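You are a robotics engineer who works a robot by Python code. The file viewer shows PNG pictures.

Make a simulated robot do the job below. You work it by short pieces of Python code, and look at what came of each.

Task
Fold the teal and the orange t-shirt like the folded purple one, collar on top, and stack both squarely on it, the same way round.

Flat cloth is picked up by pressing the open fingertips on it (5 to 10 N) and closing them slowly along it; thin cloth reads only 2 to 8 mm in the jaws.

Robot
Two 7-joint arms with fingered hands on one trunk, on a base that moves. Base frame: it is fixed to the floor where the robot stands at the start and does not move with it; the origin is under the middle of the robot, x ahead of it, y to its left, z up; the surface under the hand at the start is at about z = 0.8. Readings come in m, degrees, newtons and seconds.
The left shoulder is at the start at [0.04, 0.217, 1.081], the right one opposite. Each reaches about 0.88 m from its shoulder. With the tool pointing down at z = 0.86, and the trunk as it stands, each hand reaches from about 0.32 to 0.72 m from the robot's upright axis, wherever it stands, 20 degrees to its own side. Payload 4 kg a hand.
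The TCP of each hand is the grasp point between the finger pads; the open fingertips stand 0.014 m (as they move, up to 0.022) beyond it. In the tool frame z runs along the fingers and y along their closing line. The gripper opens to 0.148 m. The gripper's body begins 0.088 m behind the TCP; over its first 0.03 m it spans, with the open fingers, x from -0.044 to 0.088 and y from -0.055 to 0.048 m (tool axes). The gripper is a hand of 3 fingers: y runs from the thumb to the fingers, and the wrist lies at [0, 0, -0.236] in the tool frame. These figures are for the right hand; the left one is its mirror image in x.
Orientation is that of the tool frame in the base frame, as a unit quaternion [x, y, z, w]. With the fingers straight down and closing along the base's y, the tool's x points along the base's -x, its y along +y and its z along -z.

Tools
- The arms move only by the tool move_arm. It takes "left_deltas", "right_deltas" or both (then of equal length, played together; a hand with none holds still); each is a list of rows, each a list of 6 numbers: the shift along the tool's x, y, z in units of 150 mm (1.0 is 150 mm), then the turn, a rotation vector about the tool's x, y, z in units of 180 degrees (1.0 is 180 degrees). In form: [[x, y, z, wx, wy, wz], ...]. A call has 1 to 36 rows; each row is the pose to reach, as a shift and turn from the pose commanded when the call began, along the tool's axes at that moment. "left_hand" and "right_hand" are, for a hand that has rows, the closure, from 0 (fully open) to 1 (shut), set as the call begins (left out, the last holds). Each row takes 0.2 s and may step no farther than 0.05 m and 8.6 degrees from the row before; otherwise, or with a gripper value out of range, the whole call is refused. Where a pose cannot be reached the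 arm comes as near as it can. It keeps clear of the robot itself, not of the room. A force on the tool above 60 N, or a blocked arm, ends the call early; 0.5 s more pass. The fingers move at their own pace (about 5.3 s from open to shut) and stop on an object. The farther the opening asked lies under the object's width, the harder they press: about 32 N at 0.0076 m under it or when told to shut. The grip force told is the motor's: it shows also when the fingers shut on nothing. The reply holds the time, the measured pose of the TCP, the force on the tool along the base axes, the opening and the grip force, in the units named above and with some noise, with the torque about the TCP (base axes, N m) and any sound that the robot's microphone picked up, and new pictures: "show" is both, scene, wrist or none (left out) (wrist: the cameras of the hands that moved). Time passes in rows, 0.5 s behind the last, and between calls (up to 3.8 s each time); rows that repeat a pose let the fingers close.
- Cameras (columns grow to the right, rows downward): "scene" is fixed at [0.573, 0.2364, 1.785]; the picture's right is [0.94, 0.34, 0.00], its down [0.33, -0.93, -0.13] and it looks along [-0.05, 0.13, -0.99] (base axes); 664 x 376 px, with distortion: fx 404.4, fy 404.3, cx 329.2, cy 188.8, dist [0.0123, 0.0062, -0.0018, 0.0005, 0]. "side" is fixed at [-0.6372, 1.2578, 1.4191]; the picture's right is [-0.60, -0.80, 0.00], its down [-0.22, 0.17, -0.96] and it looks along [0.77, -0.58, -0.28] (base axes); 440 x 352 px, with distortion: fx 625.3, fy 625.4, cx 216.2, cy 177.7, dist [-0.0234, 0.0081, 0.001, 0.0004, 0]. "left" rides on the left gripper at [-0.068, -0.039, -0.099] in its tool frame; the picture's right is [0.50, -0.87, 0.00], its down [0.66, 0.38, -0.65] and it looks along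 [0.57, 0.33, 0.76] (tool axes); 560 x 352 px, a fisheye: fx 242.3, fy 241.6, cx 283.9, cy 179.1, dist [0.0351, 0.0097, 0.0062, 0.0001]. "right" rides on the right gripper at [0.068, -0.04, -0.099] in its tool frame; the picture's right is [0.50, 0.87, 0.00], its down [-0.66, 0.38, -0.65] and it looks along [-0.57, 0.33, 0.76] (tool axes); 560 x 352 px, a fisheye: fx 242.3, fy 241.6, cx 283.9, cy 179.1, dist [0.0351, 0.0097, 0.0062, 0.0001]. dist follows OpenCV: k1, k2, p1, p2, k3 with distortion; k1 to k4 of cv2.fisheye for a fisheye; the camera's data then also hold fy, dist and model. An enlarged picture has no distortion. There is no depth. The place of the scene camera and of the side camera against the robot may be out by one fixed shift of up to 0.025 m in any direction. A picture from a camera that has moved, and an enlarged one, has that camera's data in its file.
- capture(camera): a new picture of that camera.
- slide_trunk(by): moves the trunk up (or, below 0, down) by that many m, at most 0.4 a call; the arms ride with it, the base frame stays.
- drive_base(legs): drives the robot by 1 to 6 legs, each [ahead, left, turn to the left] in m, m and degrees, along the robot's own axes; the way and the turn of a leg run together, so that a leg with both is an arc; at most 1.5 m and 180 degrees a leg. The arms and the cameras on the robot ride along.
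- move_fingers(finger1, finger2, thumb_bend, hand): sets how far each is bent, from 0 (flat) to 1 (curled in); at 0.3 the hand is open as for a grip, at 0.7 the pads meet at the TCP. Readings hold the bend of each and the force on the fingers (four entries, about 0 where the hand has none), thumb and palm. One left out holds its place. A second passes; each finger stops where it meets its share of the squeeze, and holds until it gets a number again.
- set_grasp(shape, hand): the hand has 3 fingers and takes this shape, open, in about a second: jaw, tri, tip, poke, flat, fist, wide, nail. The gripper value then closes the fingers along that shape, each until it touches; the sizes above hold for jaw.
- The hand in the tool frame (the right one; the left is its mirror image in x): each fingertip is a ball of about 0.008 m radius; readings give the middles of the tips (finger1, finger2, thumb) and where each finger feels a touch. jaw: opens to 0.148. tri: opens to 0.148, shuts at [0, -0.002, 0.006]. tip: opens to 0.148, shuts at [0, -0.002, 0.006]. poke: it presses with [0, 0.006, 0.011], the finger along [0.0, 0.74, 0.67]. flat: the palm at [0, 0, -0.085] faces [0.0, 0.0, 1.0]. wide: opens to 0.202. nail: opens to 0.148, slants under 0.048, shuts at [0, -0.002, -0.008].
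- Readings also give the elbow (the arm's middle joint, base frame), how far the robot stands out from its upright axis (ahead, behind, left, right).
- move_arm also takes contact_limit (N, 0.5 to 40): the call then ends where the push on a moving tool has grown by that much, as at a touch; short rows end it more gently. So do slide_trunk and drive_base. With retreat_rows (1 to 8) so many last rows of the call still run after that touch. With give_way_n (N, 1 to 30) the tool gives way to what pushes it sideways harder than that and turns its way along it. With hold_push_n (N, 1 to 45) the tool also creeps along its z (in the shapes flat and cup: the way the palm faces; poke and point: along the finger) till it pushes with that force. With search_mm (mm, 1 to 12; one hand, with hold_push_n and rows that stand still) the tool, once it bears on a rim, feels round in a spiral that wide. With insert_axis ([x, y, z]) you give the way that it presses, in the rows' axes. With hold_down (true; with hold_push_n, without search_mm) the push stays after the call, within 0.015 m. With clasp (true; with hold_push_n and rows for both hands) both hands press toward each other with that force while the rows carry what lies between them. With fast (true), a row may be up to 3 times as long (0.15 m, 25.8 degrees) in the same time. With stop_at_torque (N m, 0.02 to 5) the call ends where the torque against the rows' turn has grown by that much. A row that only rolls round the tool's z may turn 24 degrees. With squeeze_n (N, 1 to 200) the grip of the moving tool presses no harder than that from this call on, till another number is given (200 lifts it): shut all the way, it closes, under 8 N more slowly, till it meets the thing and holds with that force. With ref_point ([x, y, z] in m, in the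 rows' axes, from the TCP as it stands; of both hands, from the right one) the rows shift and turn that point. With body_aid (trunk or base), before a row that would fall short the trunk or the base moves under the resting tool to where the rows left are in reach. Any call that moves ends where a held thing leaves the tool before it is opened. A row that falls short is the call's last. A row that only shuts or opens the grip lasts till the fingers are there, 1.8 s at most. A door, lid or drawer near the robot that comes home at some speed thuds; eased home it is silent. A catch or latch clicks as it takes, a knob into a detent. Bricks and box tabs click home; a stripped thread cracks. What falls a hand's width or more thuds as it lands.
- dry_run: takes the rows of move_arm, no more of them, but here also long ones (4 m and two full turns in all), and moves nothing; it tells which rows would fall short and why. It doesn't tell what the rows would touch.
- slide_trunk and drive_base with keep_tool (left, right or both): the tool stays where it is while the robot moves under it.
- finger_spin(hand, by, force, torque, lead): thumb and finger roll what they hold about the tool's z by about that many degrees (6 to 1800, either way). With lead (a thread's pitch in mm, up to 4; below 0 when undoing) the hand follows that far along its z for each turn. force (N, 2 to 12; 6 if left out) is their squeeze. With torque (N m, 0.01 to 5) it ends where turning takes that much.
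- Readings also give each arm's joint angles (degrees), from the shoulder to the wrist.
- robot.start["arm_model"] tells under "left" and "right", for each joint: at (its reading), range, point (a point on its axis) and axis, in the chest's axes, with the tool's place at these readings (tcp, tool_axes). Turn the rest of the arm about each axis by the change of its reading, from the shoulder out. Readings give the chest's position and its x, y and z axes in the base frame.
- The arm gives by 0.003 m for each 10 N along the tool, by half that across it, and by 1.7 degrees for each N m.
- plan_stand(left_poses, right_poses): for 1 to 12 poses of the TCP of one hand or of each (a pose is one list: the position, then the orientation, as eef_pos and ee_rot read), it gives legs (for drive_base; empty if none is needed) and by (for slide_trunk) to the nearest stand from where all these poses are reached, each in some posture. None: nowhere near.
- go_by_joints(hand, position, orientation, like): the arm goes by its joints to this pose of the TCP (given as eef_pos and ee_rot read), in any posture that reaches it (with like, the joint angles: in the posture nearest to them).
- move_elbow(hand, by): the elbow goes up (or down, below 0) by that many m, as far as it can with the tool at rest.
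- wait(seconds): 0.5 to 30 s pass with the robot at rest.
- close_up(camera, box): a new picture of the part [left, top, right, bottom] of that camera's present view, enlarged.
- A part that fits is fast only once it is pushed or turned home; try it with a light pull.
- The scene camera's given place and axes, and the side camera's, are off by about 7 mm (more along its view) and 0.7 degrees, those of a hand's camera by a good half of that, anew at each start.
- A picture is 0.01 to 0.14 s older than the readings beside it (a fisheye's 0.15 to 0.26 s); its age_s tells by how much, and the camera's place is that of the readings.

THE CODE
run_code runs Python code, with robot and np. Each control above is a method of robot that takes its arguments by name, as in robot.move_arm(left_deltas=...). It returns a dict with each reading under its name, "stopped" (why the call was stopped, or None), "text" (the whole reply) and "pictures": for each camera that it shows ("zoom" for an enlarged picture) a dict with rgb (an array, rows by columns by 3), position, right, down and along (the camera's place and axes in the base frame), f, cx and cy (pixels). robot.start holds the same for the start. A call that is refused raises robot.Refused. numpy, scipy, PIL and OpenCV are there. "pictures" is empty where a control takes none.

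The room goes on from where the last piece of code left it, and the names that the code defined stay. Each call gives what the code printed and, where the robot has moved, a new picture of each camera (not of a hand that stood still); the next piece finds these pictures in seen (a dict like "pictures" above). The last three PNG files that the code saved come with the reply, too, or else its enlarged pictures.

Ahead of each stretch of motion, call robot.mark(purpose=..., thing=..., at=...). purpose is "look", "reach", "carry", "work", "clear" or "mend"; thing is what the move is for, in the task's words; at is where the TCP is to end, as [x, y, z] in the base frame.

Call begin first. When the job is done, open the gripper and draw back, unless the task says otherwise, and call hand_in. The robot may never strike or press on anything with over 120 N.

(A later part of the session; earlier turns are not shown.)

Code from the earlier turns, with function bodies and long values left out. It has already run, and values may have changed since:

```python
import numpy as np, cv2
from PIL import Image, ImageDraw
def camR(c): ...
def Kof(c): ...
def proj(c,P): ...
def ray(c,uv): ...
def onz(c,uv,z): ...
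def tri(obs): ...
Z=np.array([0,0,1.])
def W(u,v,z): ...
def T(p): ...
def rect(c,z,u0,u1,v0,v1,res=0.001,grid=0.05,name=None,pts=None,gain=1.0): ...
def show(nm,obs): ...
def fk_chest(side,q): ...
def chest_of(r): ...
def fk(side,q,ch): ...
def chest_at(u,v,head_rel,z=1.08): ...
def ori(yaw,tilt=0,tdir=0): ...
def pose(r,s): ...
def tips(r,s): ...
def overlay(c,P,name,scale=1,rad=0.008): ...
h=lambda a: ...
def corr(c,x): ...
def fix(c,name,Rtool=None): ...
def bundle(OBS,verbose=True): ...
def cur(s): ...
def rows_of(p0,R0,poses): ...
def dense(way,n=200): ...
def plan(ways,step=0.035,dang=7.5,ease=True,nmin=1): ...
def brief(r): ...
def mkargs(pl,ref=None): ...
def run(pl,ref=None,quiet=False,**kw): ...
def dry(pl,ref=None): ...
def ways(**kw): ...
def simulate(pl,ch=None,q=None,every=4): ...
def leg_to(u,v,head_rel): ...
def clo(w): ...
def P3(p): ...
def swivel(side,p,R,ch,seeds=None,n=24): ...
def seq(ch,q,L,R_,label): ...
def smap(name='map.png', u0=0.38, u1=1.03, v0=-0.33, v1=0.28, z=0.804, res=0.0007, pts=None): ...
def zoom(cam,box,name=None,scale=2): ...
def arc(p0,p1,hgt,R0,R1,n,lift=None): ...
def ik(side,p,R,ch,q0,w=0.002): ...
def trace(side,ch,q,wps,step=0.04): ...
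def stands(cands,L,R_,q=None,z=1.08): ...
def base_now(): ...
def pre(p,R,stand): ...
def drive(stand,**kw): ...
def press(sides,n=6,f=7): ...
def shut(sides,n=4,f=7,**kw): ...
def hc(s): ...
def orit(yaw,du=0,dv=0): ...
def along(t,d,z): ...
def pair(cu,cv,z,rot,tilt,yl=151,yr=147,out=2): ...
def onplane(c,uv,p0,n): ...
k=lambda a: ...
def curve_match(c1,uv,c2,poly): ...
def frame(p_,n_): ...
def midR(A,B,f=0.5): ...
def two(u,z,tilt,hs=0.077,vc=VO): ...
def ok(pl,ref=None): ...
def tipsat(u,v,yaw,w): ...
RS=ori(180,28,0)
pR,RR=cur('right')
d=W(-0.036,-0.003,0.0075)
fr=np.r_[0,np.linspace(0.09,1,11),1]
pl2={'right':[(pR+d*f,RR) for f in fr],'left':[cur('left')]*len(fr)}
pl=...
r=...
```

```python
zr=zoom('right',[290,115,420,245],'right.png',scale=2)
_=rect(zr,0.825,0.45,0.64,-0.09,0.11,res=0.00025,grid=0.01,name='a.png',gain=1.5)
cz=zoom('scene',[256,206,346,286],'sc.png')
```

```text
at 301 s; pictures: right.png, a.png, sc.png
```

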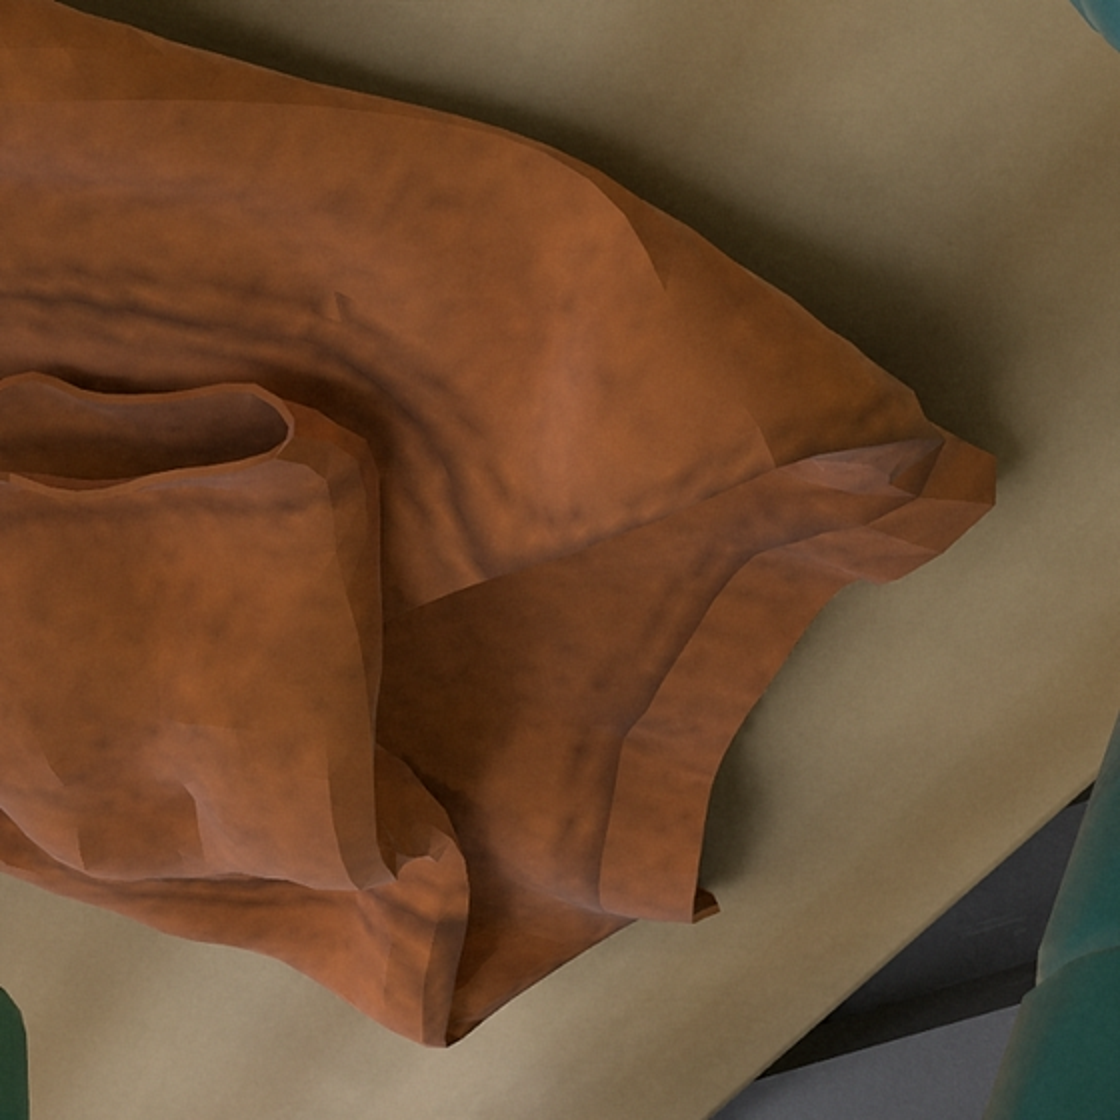

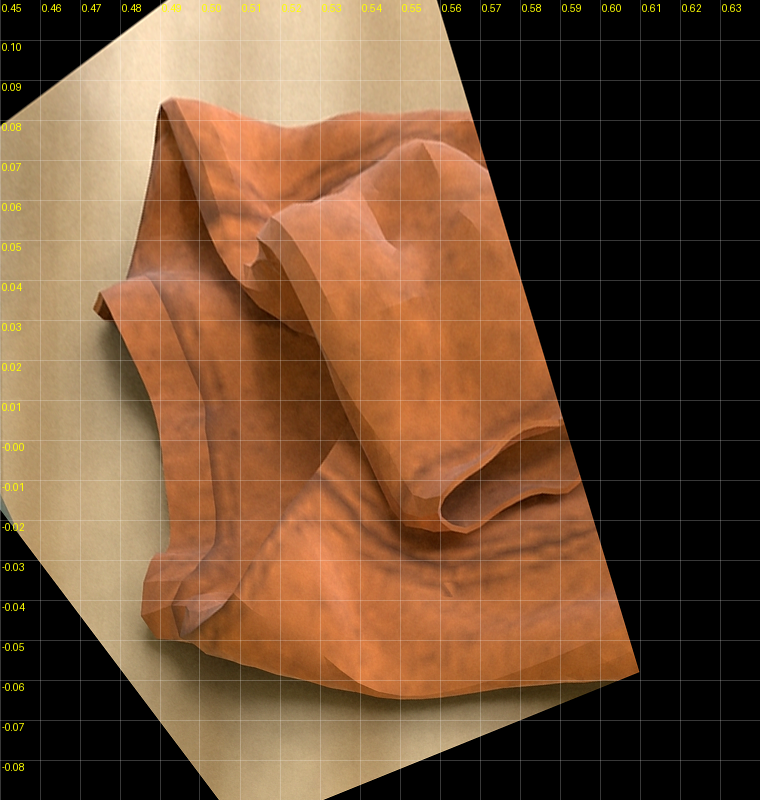

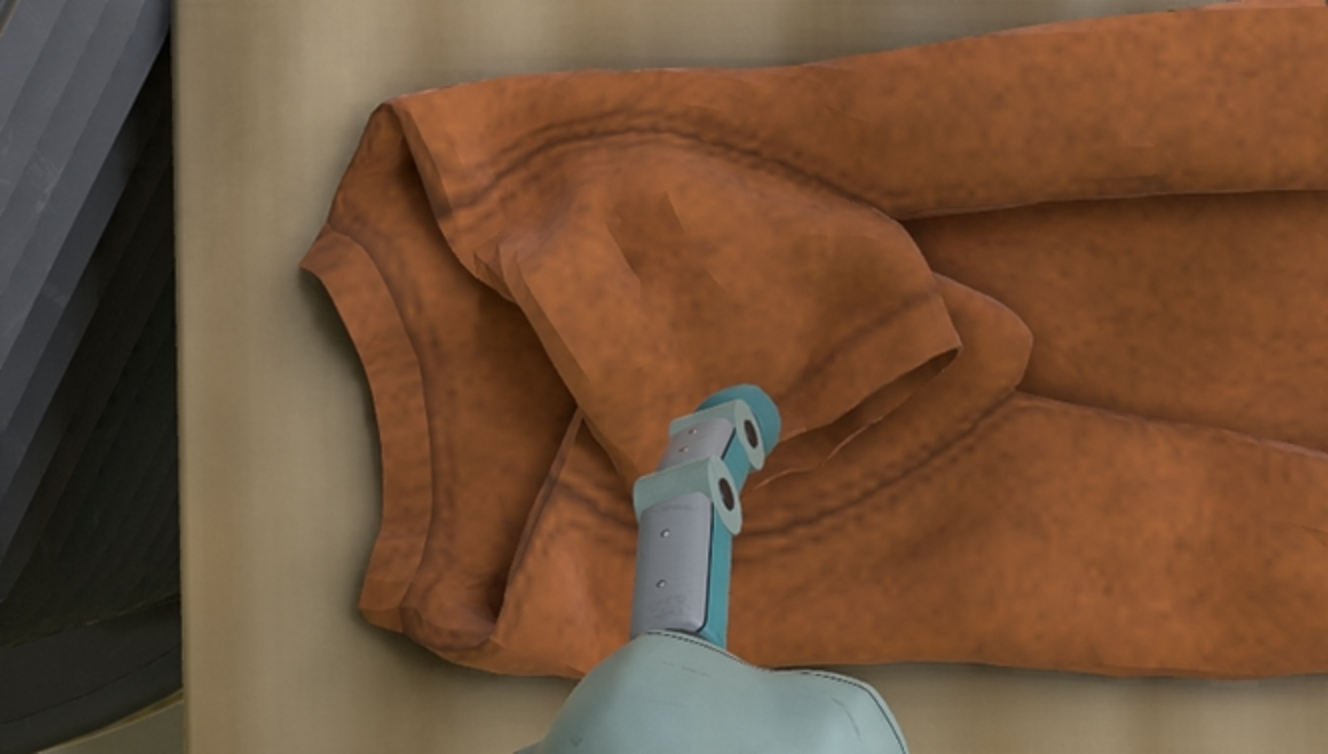

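```python
RS=ori(150,11,-90)
pl=plan(ways(left=[(W(0.60,0.10,0.895),ori(190,0,0)),(W(0.505,0.078,0.87),ori(180,0,0)),(W(0.497,0.075,0.820),ori(180,0,0))],
             right=[(W(0.56,-0.09,0.905),ori(155,9,-60)),(W(0.541,-0.096,0.88),RS),(W(0.539,-0.096,0.835),RS)]),step=0.04,dang=8)
q=simulate(pl)
simulate({'right':[(W(0.535,-0.12,0.83),RS)]},q=q)
print(ok(pl))
```

```text
left rows 9 worst 0.0000 q [89, 26, -94, 137, -128, 106, 105] elbow end [0.684 0.283 1.07 ] elbow v [0.283 0.373] zmin 1.070
right rows 9 worst 0.0000 q [102, 14, -108, 112, -119, 99, 68] elbow end [ 0.41  -0.285  1.148] elbow v [-0.312 -0.285] zmin 1.148
right rows 1 worst 0.0000 q [102, 18, -109, 113, -119, 98, 66] elbow end [ 0.397 -0.302  1.147] elbow v [-0.302 -0.302] zmin 1.147
True
at 301 s; pictures: scene, side
```

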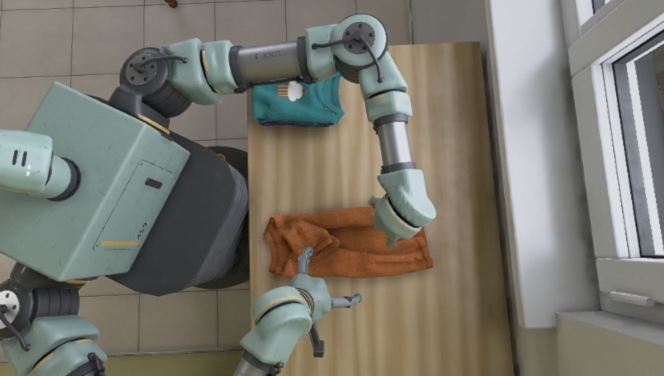

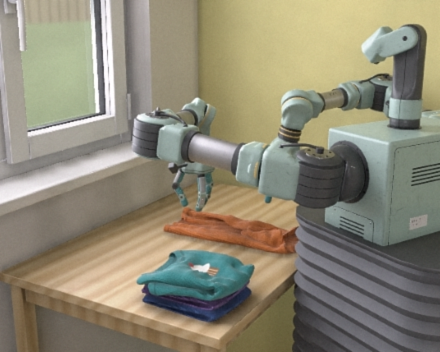

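```python
pl=plan(ways(left=[(W(0.60,0.10,0.895),ori(190,0,0)),(W(0.505,0.078,0.87),ori(180,0,0)),(W(0.497,0.075,0.820),ori(180,0,0))],
             right=[(W(0.56,-0.09,0.905),ori(155,9,-60)),(W(0.541,-0.096,0.88),RS),(W(0.539,-0.096,0.833),RS)]),step=0.035,dang=8)
if ok(pl):
    robot.mark(purpose='reach',thing='orange t-shirt (right shoulder)',at=P3(pl['right'][-1][0]))
    r=run(pl,quiet=True)
    robot.mark(purpose='work',thing='orange t-shirt (smooth the right shoulder flat)',at=P3(W(0.535,-0.12,0.828)))
    r=press(['left','right'],n=3,f=4); brief(r)
    pR,RR=cur('right'); d=W(-0.006,-0.021,-0.004)
    fr=np.r_[np.linspace(0.125,1,8)]
    pl2={'right':[(pR+d*f,RR) for f in fr],'left':[cur('left')]*len(fr)}
    r=run(pl2,right_hand=clo(0.098),hold_push_n=4)
    zz,raw=smap('map.png',0.42,0.92,-0.2,0.27,res=0.0005)
    Image.fromarray(robot.capture(camera='right')['pictures']['right']['rgb']).resize((1120,704),Image.BICUBIC).save('right.png')
```

```text
l uvz [0.4969 0.0751 0.8182] yaw 179.9 z [ 0. -0. -1.] F [0.5 0.4 2.2] w 0.0403 g 0.1 elb [0.682 0.282 1.069] q [88, 26, -94, 138, -129, 107, 105]
r uvz [ 0.5381 -0.0965  0.8316] yaw 150.4 z [-0.   -0.19 -0.98] F [0.1 0.3 2.5] w 0.1422 g 0.0 elb [ 0.408 -0.286  1.148] q [102, 15, -108, 113, -119, 99, 69]
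t 305.2 base [0.185 0.146] head -27.0 chest z 1.0801
   left_mean force [0.56, 0.32, 1.47]
   right_mean force [0.06, 0.32, 2.41]
   left joints allow a turn about the tool's z of [300.0, -100.0]
   right joints allow a turn about the tool's z of [130.0, -240.0]
l uvz [0.4968 0.0749 0.818 ] yaw 179.9 z [ 0. -0. -1.] F [ 0.4 -0.3  3.7] w 0.0399 g 0.1 elb [0.682 0.281 1.069] q [88, 26, -94, 138, -129, 107, 105]
r uvz [ 0.5331 -0.1169  0.8281] yaw 150.3 z [ 0.   -0.18 -0.98] F [1.3 2.5 6.5] w 0.0998 g 0.1 elb [ 0.394 -0.303  1.146] q [102, 18, -109, 114, -120, 98, 68]
t 307.5 base [0.185 0.146] head -27.0 chest z 1.0801
   left joints allow a turn about the tool's z of [300.0, -100.0]
   right joints allow a turn about the tool's z of [140.0, -240.0]
at 308 s; pictures: scene, right, left, side, map.png, right.png
```

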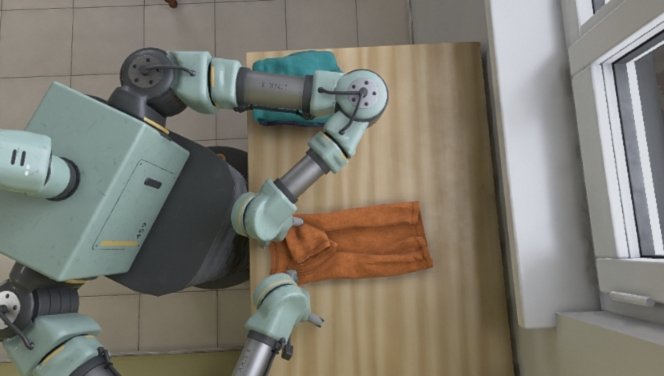

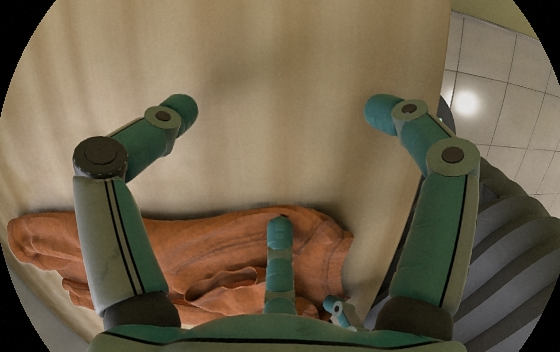

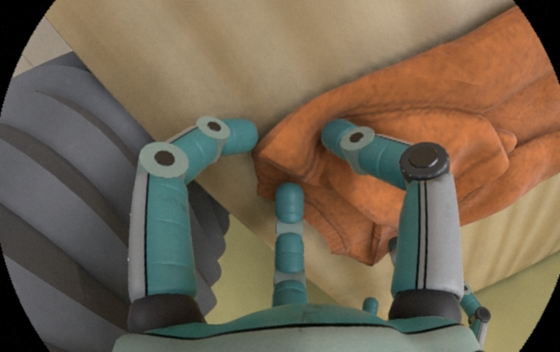

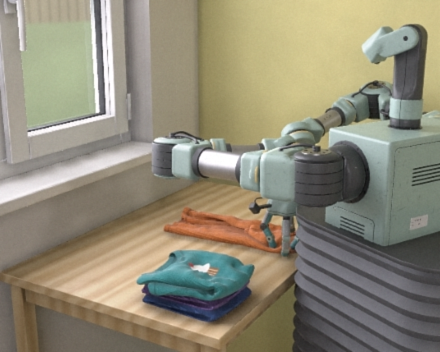

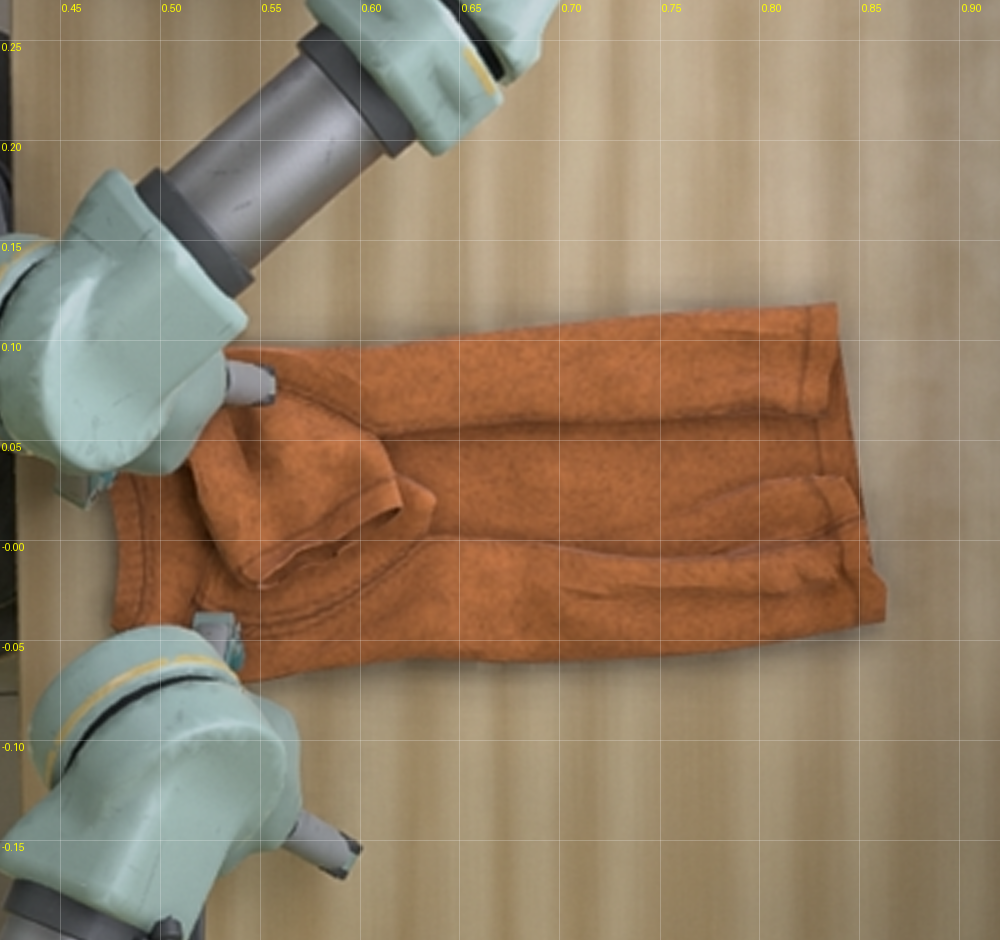

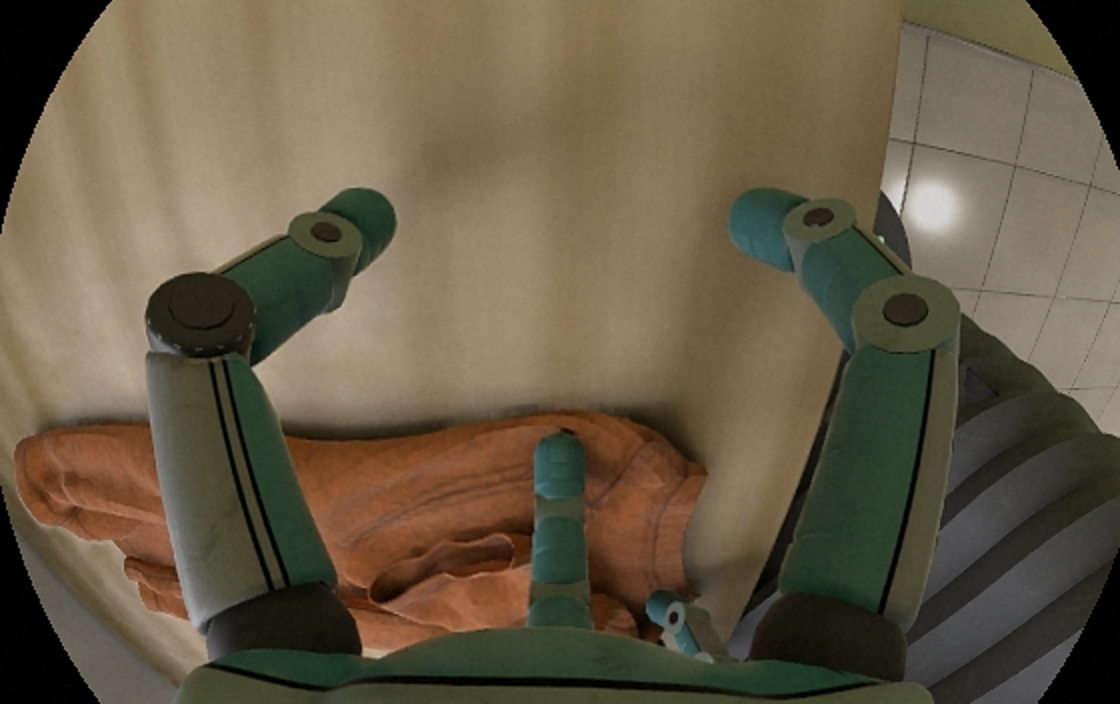

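```python
def hp(cu,cv,z,tilt,rot=6,hs=0.0605,out=2.5):
    n=np.array([-np.sin(np.radians(rot)),np.cos(np.radians(rot))]); a=np.array([np.cos(np.radians(rot)),np.sin(np.radians(rot))]); res={}
    for s,sg,yw in (('left',1,240),('right',-1,120)):
        t=a*tilt-sg*n*out; p=np.array([cu,cv])+sg*hs*n
        res[s]=(W(p[0],p[1],z),ori(yw+rot,np.hypot(*t),np.degrees(np.arctan2(t[1],t[0]))))
    return res
seq=[hp(0.72,0.03,0.90,8),hp(0.826,0.039,0.87,-3),hp(0.826,0.039,0.82,-4),hp(0.73,0.03,0.91,5),hp(0.645,0.022,0.975,15)]
Lw=[x['left'] for x in seq]; Rw=[x['right'] for x in seq]
res=stands([(0.195,0.15,-5),(0.195,0.11,-3),(0.195,0.13,-3),(0.195,0.08,-1)],Lw,Rw)
seq2=[hp(0.645,0.022,0.975,15),hp(0.56,0.014,0.91,25),hp(0.49,0.008,0.86,28),hp(0.435,0.002,0.855,20),hp(0.44,0.002,0.92,5),hp(0.645,0.022,0.9,-15),hp(0.645,0.022,0.822,-25)]
Lw=[x['left'] for x in seq2]; Rw=[x['right'] for x in seq2]
res2=stands([(0.0,0.17,-8),(0.03,0.2,-10),(-0.03,0.15,-8),(0.05,0.2,-15),(0.0,0.22,-15)],Lw,Rw,q=res[(0.195,0.13,-3)])
```

```text
(0.195, 0.15, -5) | l elb v 0.28..0.45 zmin 1.07 q2 -3..24 q4 33..130 q6 106..119 q7 72..125 err 0.000 | r elb v -0.31..-0.10 zmin 1.08 q2 4..40 q4 30..115 q6 96..107 q7 40..93 err 0.000
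(0.195, 0.11, -3) | l elb v 0.27..0.43 zmin 1.07 q2 0..25 q4 39..131 q6 105..119 q7 72..123 err 0.000 | r elb v -0.32..-0.13 zmin 1.09 q2 4..36 q4 34..116 q6 97..106 q7 46..99 err 0.000
(0.195, 0.13, -3) | l elb v 0.27..0.45 zmin 1.07 q2 -4..24 q4 33..131 q6 106..119 q7 71..124 err 0.000 | r elb v -0.31..-0.12 zmin 1.09 q2 6..39 q4 36..117 q6 96..105 q7 45..96 err 0.000
(0.195, 0.08, -1) | l elb v 0.27..0.42 zmin 1.07 q2 1..25 q4 40..131 q6 105..118 q7 71..121 err 0.000 | r elb v -0.33..-0.15 zmin 1.09 q2 4..34 q4 37..117 q6 97..106 q7 50..103 err 0.000
(0.0, 0.17, -8) | l elb v 0.23..0.37 zmin 1.07 q2 -11..11 q4 12..110 q6 107..124 q7 57..139 err 0.034 | r elb v -0.33..-0.05 zmin 1.07 q2 -3..46 q4 12..125 q6 85..127 q7 16..102 err 0.044
(0.03, 0.2, -10) | l elb v 0.24..0.38 zmin 1.06 q2 -12..10 q4 12..111 q6 110..121 q7 59..144 err 0.025 | r elb v -0.32..-0.03 zmin 1.06 q2 -3..50 q4 12..129 q6 85..129 q7 12..100 err 0.034
(-0.03, 0.15, -8) | l elb v 0.22..0.35 zmin 1.07 q2 -11..11 q4 12..108 q6 105..119 q7 56..135 err 0.043 | r elb v -0.32..-0.06 zmin 1.07 q2 -5..40 q4 12..117 q6 84..123 q7 20..100 err 0.056
(0.05, 0.2, -15) | l elb v 0.24..0.36 zmin 1.06 q2 -6..13 q4 12..116 q6 113..126 q7 56..149 err 0.009 | r elb v -0.32..-0.03 zmin 1.06 q2 -8..45 q4 12..129 q6 85..129 q7 12..99 err 0.034
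(0.0, 0.22, -15) | l elb v 0.24..0.37 zmin 1.06 q2 -9..12 q4 12..106 q6 109..124 q7 60..142 err 0.032 | r elb v -0.30..-0.02 zmin 1.07 q2 -6..43 q4 12..116 q6 81..124 q7 13..91 err 0.055
at 308 s; pictures: none, as the robot has not moved
```

```python
seq2=[hp(0.645,0.022,0.975,12),hp(0.56,0.014,0.91,20),hp(0.49,0.008,0.86,22),hp(0.44,0.002,0.855,12),hp(0.45,0.002,0.92,3),hp(0.645,0.022,0.9,-15),hp(0.645,0.022,0.822,-24)]
Lw=[x['left'] for x in seq2]; Rw=[x['right'] for x in seq2]
q0={s:res[(0.195,0.13,-3)][s] for s in ('left','right')}
res2=stands([(0.125,0.20,-10),(0.135,0.22,-12),(0.14,0.24,-14),(0.13,0.22,-10),(0.145,0.25,-12)],Lw,Rw,q=q0)
```

```text
(0.125, 0.2, -10) | l elb v 0.29..0.38 zmin 1.05 q2 -2..10 q4 46..118 q6 116..125 q7 81..153 err 0.000 | r elb v -0.34..-0.10 zmin 1.09 q2 6..54 q4 39..141 q6 91..124 q7 29..105 err 0.000
(0.135, 0.22, -12) | l elb v 0.29..0.38 zmin 1.04 q2 -4..9 q4 49..117 q6 117..125 q7 86..155 err 0.000 | r elb v -0.33..-0.10 zmin 1.09 q2 7..56 q4 40..141 q6 90..124 q7 28..101 err 0.000
(0.14, 0.24, -14) | l elb v 0.29..0.38 zmin 1.04 q2 -6..9 q4 49..114 q6 117..125 q7 88..156 err 0.000 | r elb v -0.32..-0.08 zmin 1.09 q2 5..58 q4 37..139 q6 88..125 q7 23..97 err 0.000
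(0.13, 0.22, -10) | l elb v 0.30..0.39 zmin 1.05 q2 -6..8 q4 42..115 q6 116..124 q7 81..153 err 0.000 | r elb v -0.33..-0.10 zmin 1.09 q2 10..58 q4 42..141 q6 90..124 q7 29..101 err 0.000
(0.145, 0.25, -12) | l elb v 0.29..0.40 zmin 1.04 q2 -9..8 q4 44..111 q6 117..125 q7 86..155 err 0.000 | r elb v -0.32..-0.09 zmin 1.09 q2 12..62 q4 45..141 q6 88..123 q7 28..96 err 0.000
at 308 s; pictures: none, as the robot has not moved
```

```python
d=W(-0.019,-0.001,0)
pl2={s:[(cur(s)[0]+d*f,cur(s)[1]) for f in (0.25,0.6,0.9,1.0)] for s in ('left','right')}
if ok(pl2):
    robot.mark(purpose='work',thing='orange t-shirt (draw it nearer)',at=P3(pl2['left'][-1][0]))
    r=run(pl2,hold_push_n=4)
    H=hp(0.715,0.03,0.905,8)
    pL,RL=cur('left'); pR,RR=cur('right')
    pl=plan(ways(left=[(pL+0.04*Z,RL),(W(0.56,0.095,0.905),ori(205,3,0)),H['left']],right=[(pR+0.04*Z,RR),(W(0.59,-0.085,0.91),ori(142,6,-40)),H['right']]),step=0.035,dang=8)
    simulate(pl)
    if ok(pl):
        robot.mark(purpose='reach',thing='orange t-shirt (hem)',at=P3(W(0.826,0.039,0.82)))
        r=run(pl,left_hand=clo(0.042),right_hand=clo(0.042))
        r=drive((0.192,0.13,-3),keep_tool='both')
        zz,raw=smap('map.png',0.40,0.90,-0.2,0.27,res=0.0005)
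        cs=zoom('side',[150,170,330,300],'side.png')
```

```text
l uvz [0.4781 0.0744 0.8164] yaw 179.8 z [ 0. -0. -1.] F [ 0.6 -0.2  1.1] w 0.0331 g 2.6 elb [0.68  0.265 1.064] q [88, 23, -94, 140, -130, 108, 109]
r uvz [ 0.5143 -0.1187  0.8285] yaw 150.3 z [ 0.   -0.19 -0.98] F [1.3 1.  2.8] w 0.097 g 0.1 elb [ 0.388 -0.31   1.147] q [102, 20, -109, 118, -121, 98, 70]
t 309.0 base [0.185 0.146] head -27.0 chest z 1.0801
   left joints allow a turn about the tool's z of [310.0, -90.0]
   right joints allow a turn about the tool's z of [130.0, -250.0]
left rows 11 worst 0.0000 q [96, 40, -87, 110, -130, 115, 124] elbow end [0.679 0.375 1.113] elbow v [0.267 0.376] zmin 1.074
right rows 11 worst 0.0000 q [100, -1, -96, 67, -110, 96, 65] elbow end [ 0.459 -0.2    1.141] elbow v [-0.312 -0.2  ] zmin 1.141
l uvz [0.7089 0.091  0.9053] yaw -113.8 z [ 0.14 -0.03 -0.99] F [0.3 0.4 0.3] w 0.0412 g 0.0 elb [0.678 0.376 1.113] q [96, 40, -87, 111, -130, 116, 124]
r uvz [ 0.7208 -0.029   0.9024] yaw 126.0 z [ 0.13  0.05 -0.99] F [-0.9  1.   0.9] w 0.042 g 0.0 elb [ 0.457 -0.201  1.143] q [100, 0, -96, 69, -110, 96, 66]
t 312.1 base [0.185 0.146] head -27.0 chest z 1.0801
   left joints allow a turn about the tool's z of [310.0, -70.0]
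   right joints allow a turn about the tool's z of [110.0, -240.0]
l uvz [0.7082 0.0869 0.9053] yaw -113.9 z [ 0.14 -0.03 -0.99] F [0.3 0.5 0.9] w 0.0412 g 0.0 elb [0.606 0.366 1.12 ] q [96, 12, -87, 91, -128, 111, 113]
r uvz [ 0.7188 -0.0335  0.9026] yaw 125.5 z [ 0.14  0.05 -0.99] F [-0.9  1.1  0.3] w 0.042 g 0.1 elb [ 0.525 -0.277  1.146] q [102, 32, -98, 99, -115, 97, 88]
t 316.3 base [0.192 0.128] head -3.4 chest z 1.0801
at 316 s; pictures: scene, right, left, side, map.png, side.png
```

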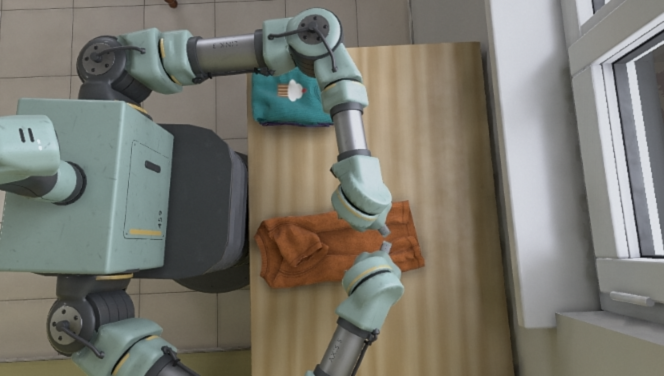

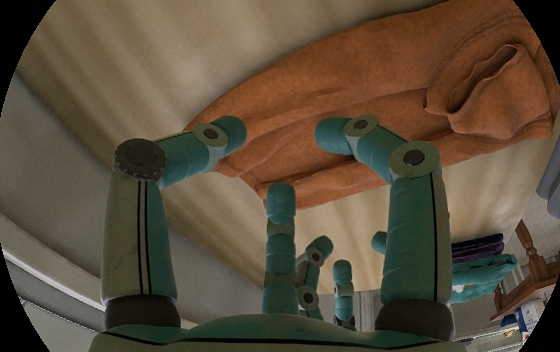

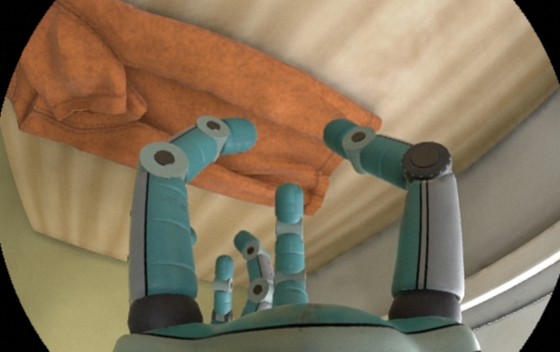

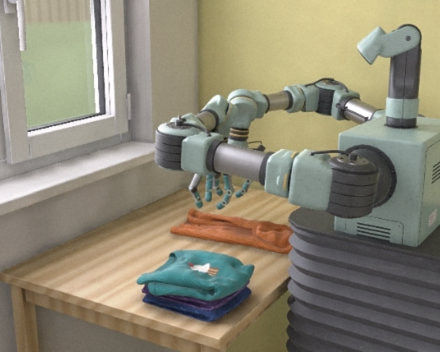

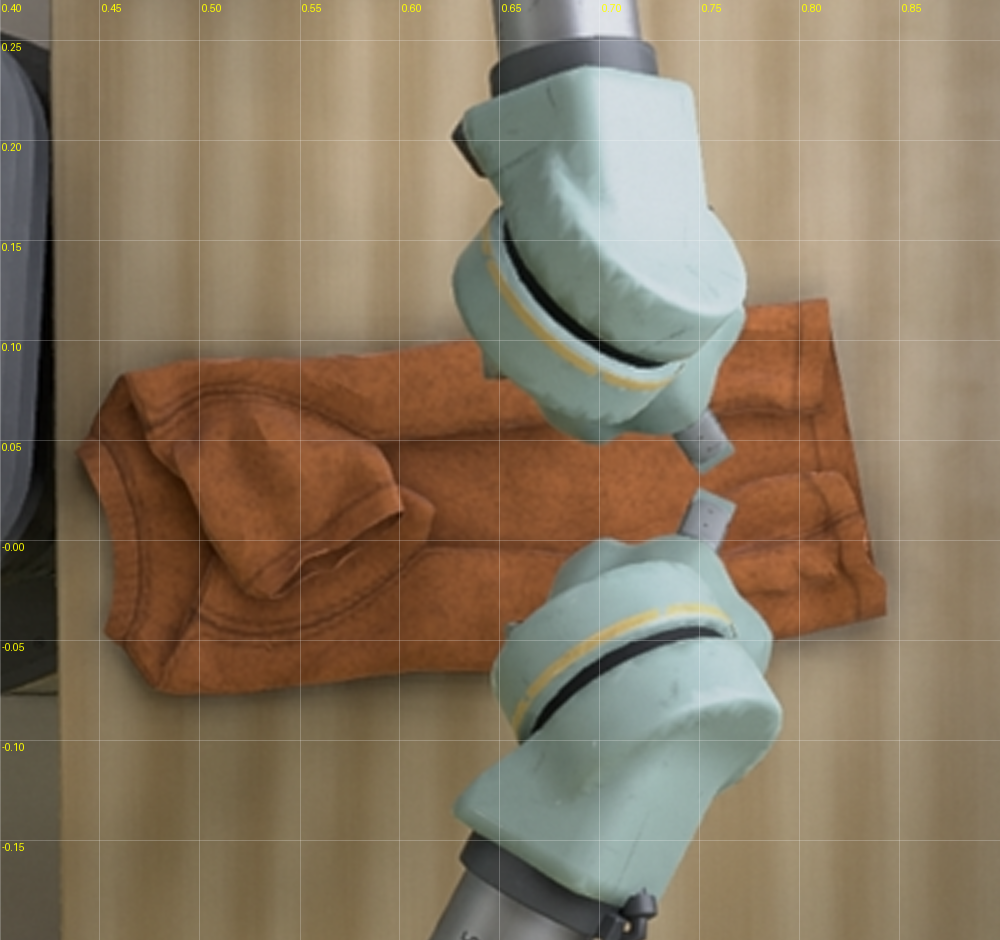

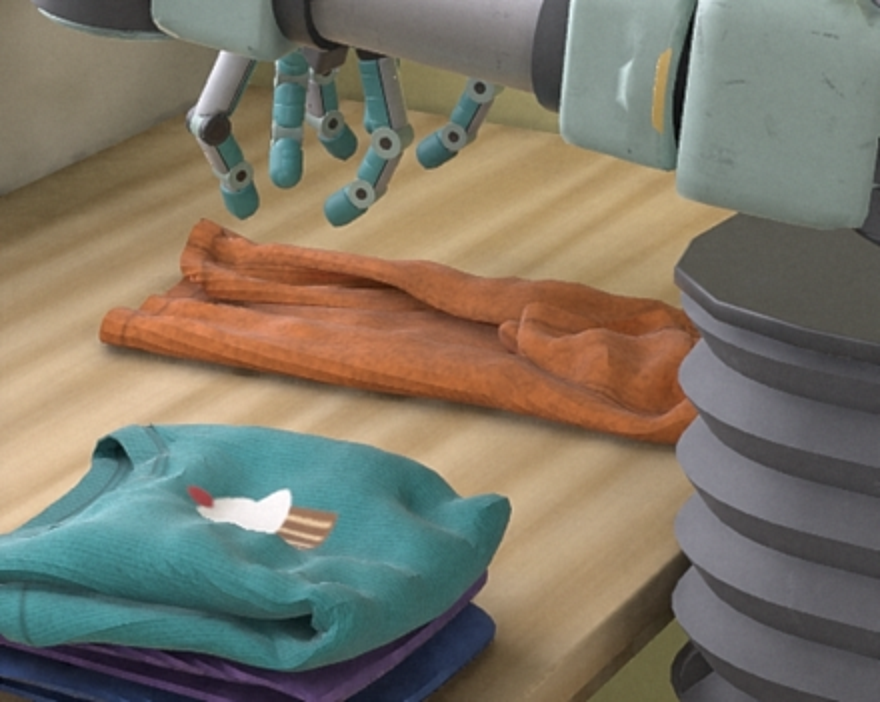

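```python
H1=hp(0.812,0.040,0.885,0,rot=8); H2=hp(0.824,0.042,0.86,-4,rot=8); H3=hp(0.824,0.042,0.823,-4,rot=8)
pl=plan(ways(left=[H1['left'],H2['left'],H3['left']],right=[H1['right'],H2['right'],H3['right']]),step=0.03,dang=8)
simulate(pl)
if ok(pl):
    robot.mark(purpose='reach',thing='orange t-shirt (hem)',at=P3(H3['left'][0]))
    r=run(pl,quiet=True)
    r=press(['left','right'],n=4,f=7); brief(r)
    zl=zoom('left',[200,80,380,240],'left.png',scale=1); zr=zoom('right',[190,80,370,240],'right.png',scale=1)
    cs=zoom('side',[150,190,230,254],'side.png')
```

```text
left rows 7 worst 0.0000 q [88, -2, -91, 38, -120, 107, 76] elbow end [0.606 0.28  1.068] elbow v [0.28  0.362] zmin 1.068
right rows 7 worst 0.0000 q [92, 4, -104, 33, -107, 105, 43] elbow end [ 0.585 -0.111  1.082] elbow v [-0.266 -0.111] zmin 1.082
l uvz [0.8153 0.1031 0.8169] yaw -112.1 z [-0.06 -0.05 -1.  ] F [0.6 0.9 8.1] w 0.0421 g 0.1 elb [0.605 0.288 1.069] q [88, -1, -92, 40, -119, 106, 79]
r uvz [ 0.8313 -0.0172  0.8168] yaw 128.1 z [-0.07  0.03 -1.  ] F [-0.4 -0.6  6.1] w 0.0426 g 0.0 elb [ 0.583 -0.121  1.085] q [92, 6, -105, 37, -106, 103, 46]
t 320.8 base [0.192 0.128] head -3.4 chest z 1.0802
   left_mean force [0.4, 0.88, 4.18]
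   left_touch [None, None, [0.0045, -0.0306, 0.015]]
   right_mean force [0.05, 0.33, 2.82]
   right_touch [None, None, [-0.0052, -0.0309, 0.014]]
   left joints allow a turn about the tool's z of [250.0, -100.0]
   right joints allow a turn about the tool's z of [130.0, -210.0]
at 321 s; pictures: scene, right, left, side, left.png, right.png, side.png
```

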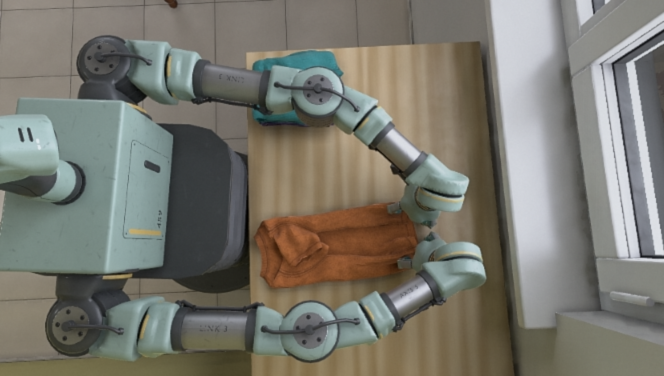

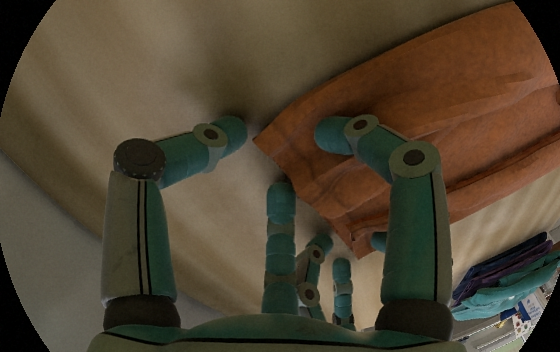

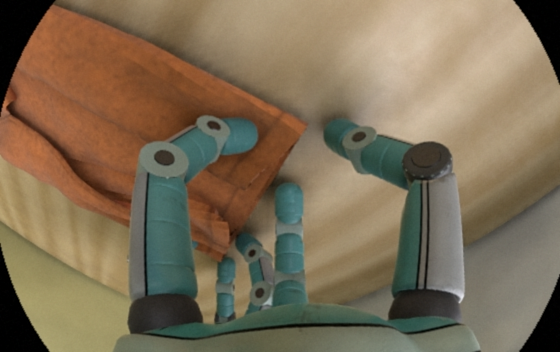

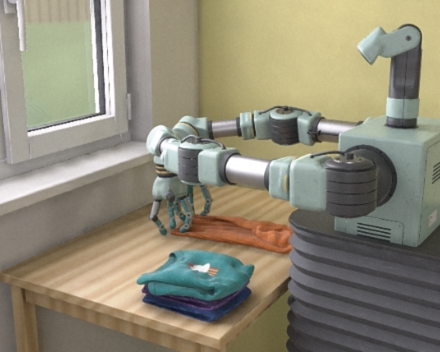

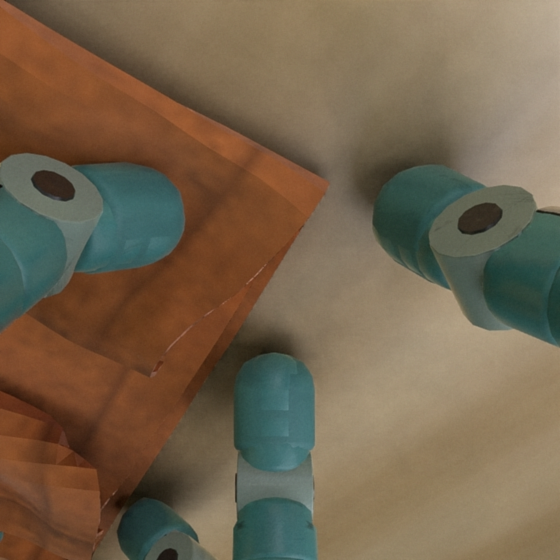

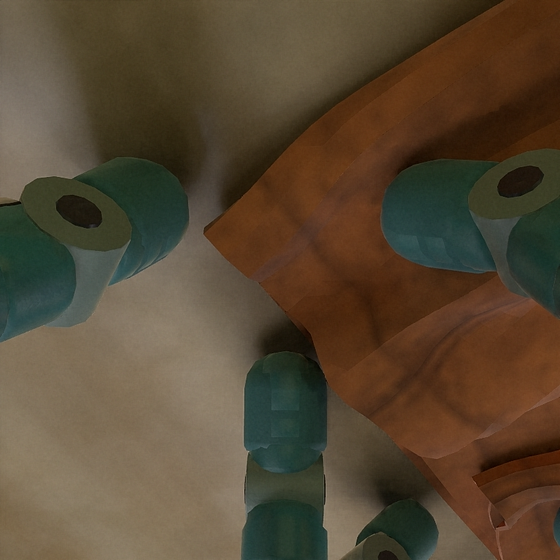

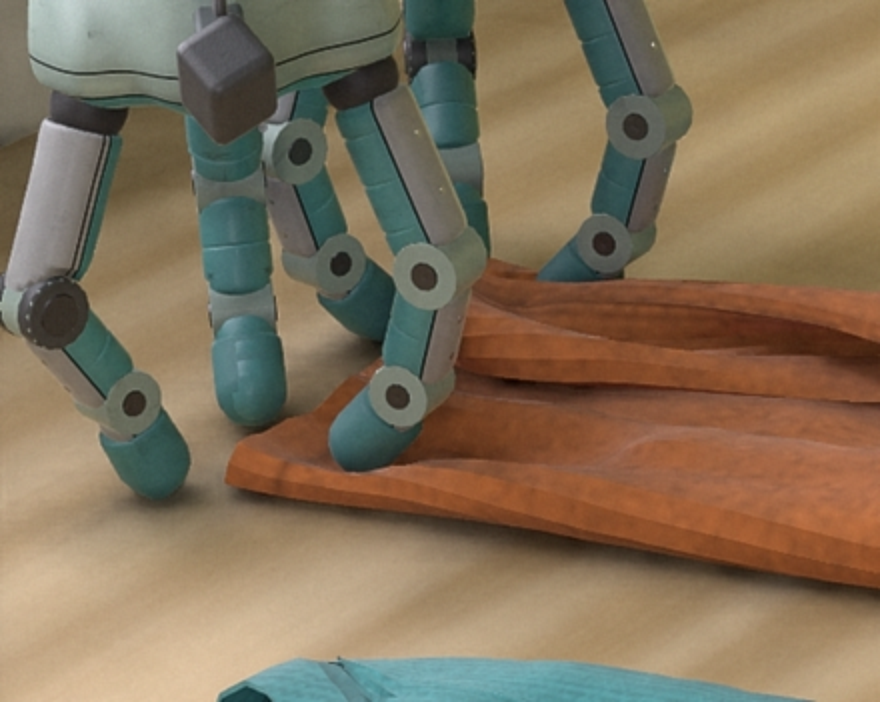

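```python
d=W(-0.009,-0.0013,-0.0008)
pl2={s:[(cur(s)[0]+d*f,cur(s)[1]) for f in (0.17,0.34,0.5,0.67,0.84,1,1,1)] for s in ('left','right')}
r=run(pl2,left_hand=1.0,right_hand=1.0,hold_push_n=7)
zl=zoom('left',[200,80,380,240],'left.png',scale=1); zr=zoom('right',[190,80,370,240],'right.png',scale=1)
cs=zoom('side',[150,190,230,254],'side.png')
```

```text
l uvz [0.8059 0.1021 0.8171] yaw -111.9 z [-0.06 -0.06 -1.  ] F [1.2 1.2 8.2] w 0.0 g 15.7 elb [0.606 0.3   1.068] q [88, 1, -92, 45, -119, 106, 82]
r uvz [ 0.8221 -0.0185  0.8173] yaw 128.1 z [-0.07  0.04 -1.  ] F [ 0.4 -0.6  8.1] w 0.0 g 32.3 elb [ 0.58  -0.138  1.088] q [92, 9, -104, 44, -106, 102, 50]
t 323.1 base [0.192 0.128] head -3.4 chest z 1.0801
   left_mean force [0.69, 0.12, 7.66]
   right_mean force [0.53, 1.41, 8.58]
   right_touch [None, None, [-0.0047, -0.0095, 0.0166]]
   left joints allow a turn about the tool's z of [250.0, -100.0]
   right joints allow a turn about the tool's z of [130.0, -220.0]
at 324 s; pictures: scene, right, left, side, left.png, right.png, side.png
```

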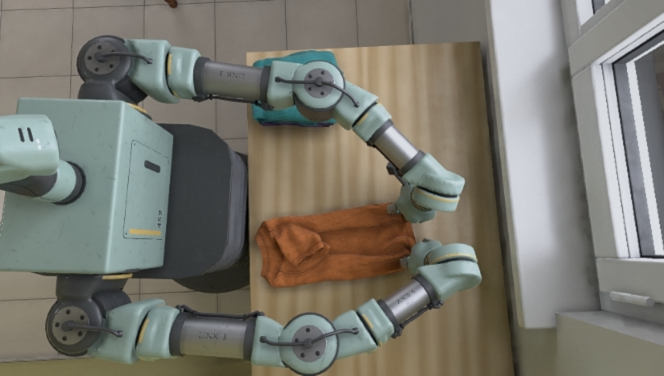

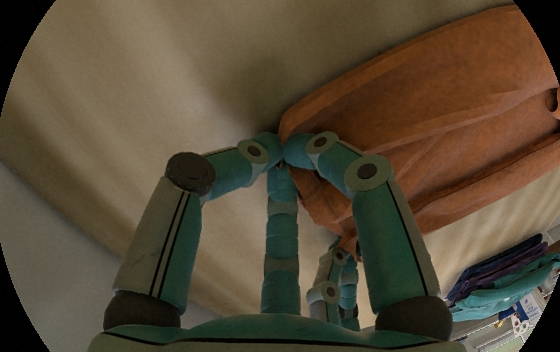

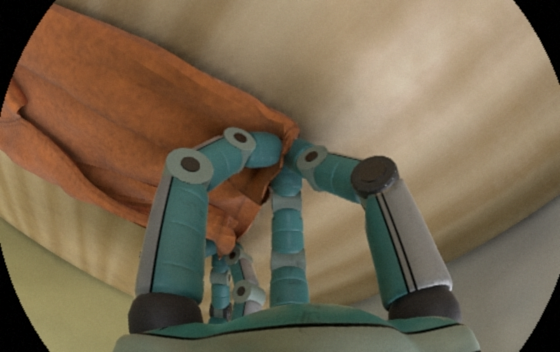

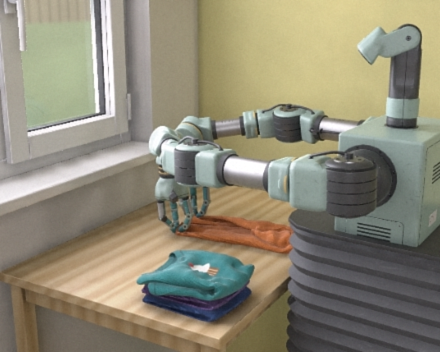

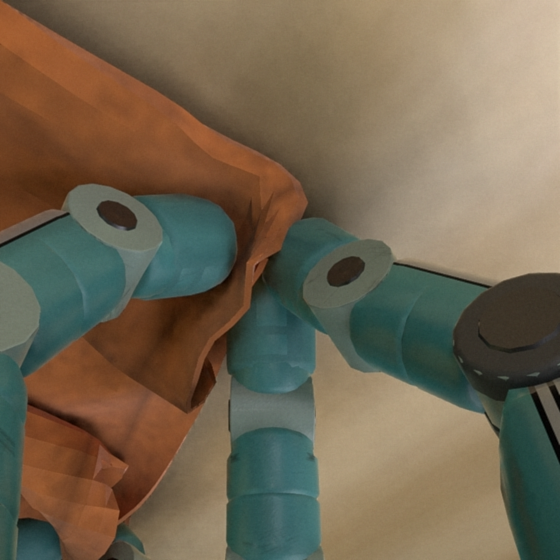

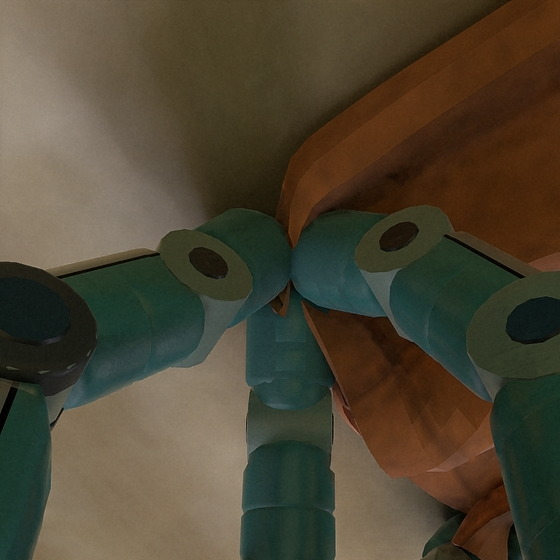

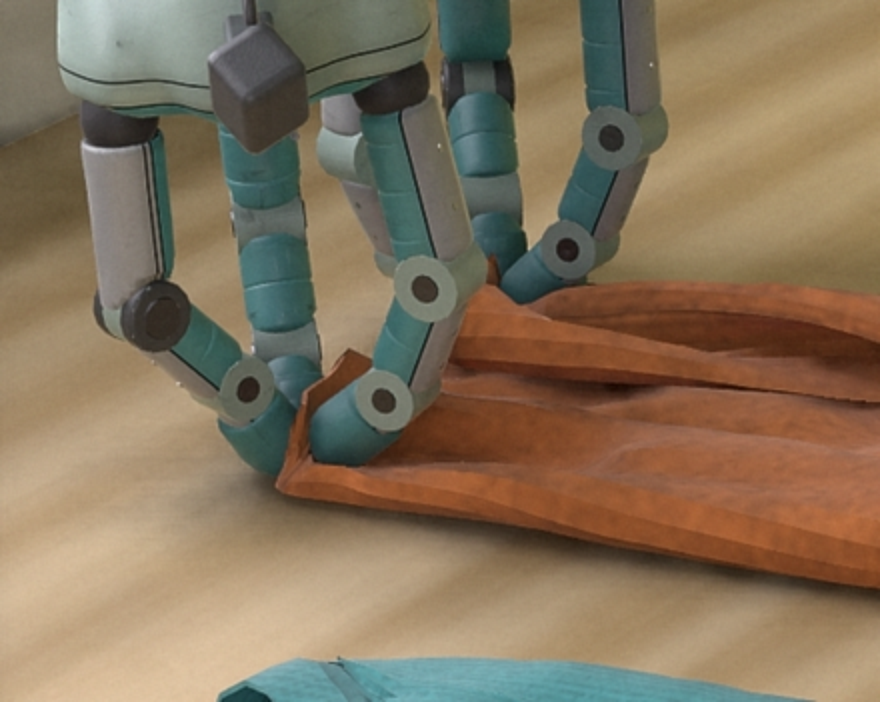

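```python
AL=6.3
def hs_(s,z,tilt,b=0.0,rot=None,hs=0.061):
    a=np.radians(AL); return hp(0.447+s*np.cos(a)-b*np.sin(a),0.0+s*np.sin(a)+b*np.cos(a),z,tilt,rot=AL if rot is None else rot,hs=hs)
def go(seq,**kw): return plan(ways(left=[x['left'] for x in seq],right=[x['right'] for x in seq]),**kw)
pl=go([hs_(0.358,0.842,-3,rot=7.8),hs_(0.325,0.875,0,rot=7.3)],step=0.022)
simulate(pl)
if ok(pl):
    robot.mark(purpose='work',thing='orange t-shirt (fold the hem up to the collar)',at=P3(hs_(0.07,0.857,22)['left'][0]))
    r=run(pl)
    zl=zoom('left',[160,40,420,300],'left.png',scale=1); zr=zoom('right',[150,40,410,300],'right.png',scale=1)
    cs=zoom('side',[150,170,300,290],'side.png')
```

```text
left rows 5 worst 0.0000 q [93, 8, -90, 68, -121, 109, 96] elbow end [0.61  0.341 1.101] elbow v [0.299 0.341] zmin 1.072
right rows 5 worst 0.0000 q [99, 20, -101, 70, -108, 101, 66] elbow end [ 0.562 -0.21   1.128] elbow v [-0.21 -0.14] zmin 1.091
l uvz [0.7626 0.0954 0.8719] yaw -112.6 z [ 0.   -0.04 -1.  ] F [ 0.2 -0.1  0.5] w 0.0 g 32.1 elb [0.609 0.343 1.102] q [93, 8, -90, 69, -121, 108, 97]
r uvz [ 0.7783 -0.0237  0.8707] yaw 127.4 z [-0.01  0.04 -1.  ] F [-0.3  1.1  0.7] w 0.0 g 32.2 elb [ 0.56  -0.211  1.13 ] q [99, 21, -102, 71, -108, 100, 67]
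t 329.3 base [0.192 0.128] head -3.4 chest z 1.0801
   left joints allow a turn about the tool's z of [270.0, -90.0]
   right joints allow a turn about the tool's z of [110.0, -240.0]
at 329 s; pictures: scene, right, left, side, left.png, right.png, side.png
```

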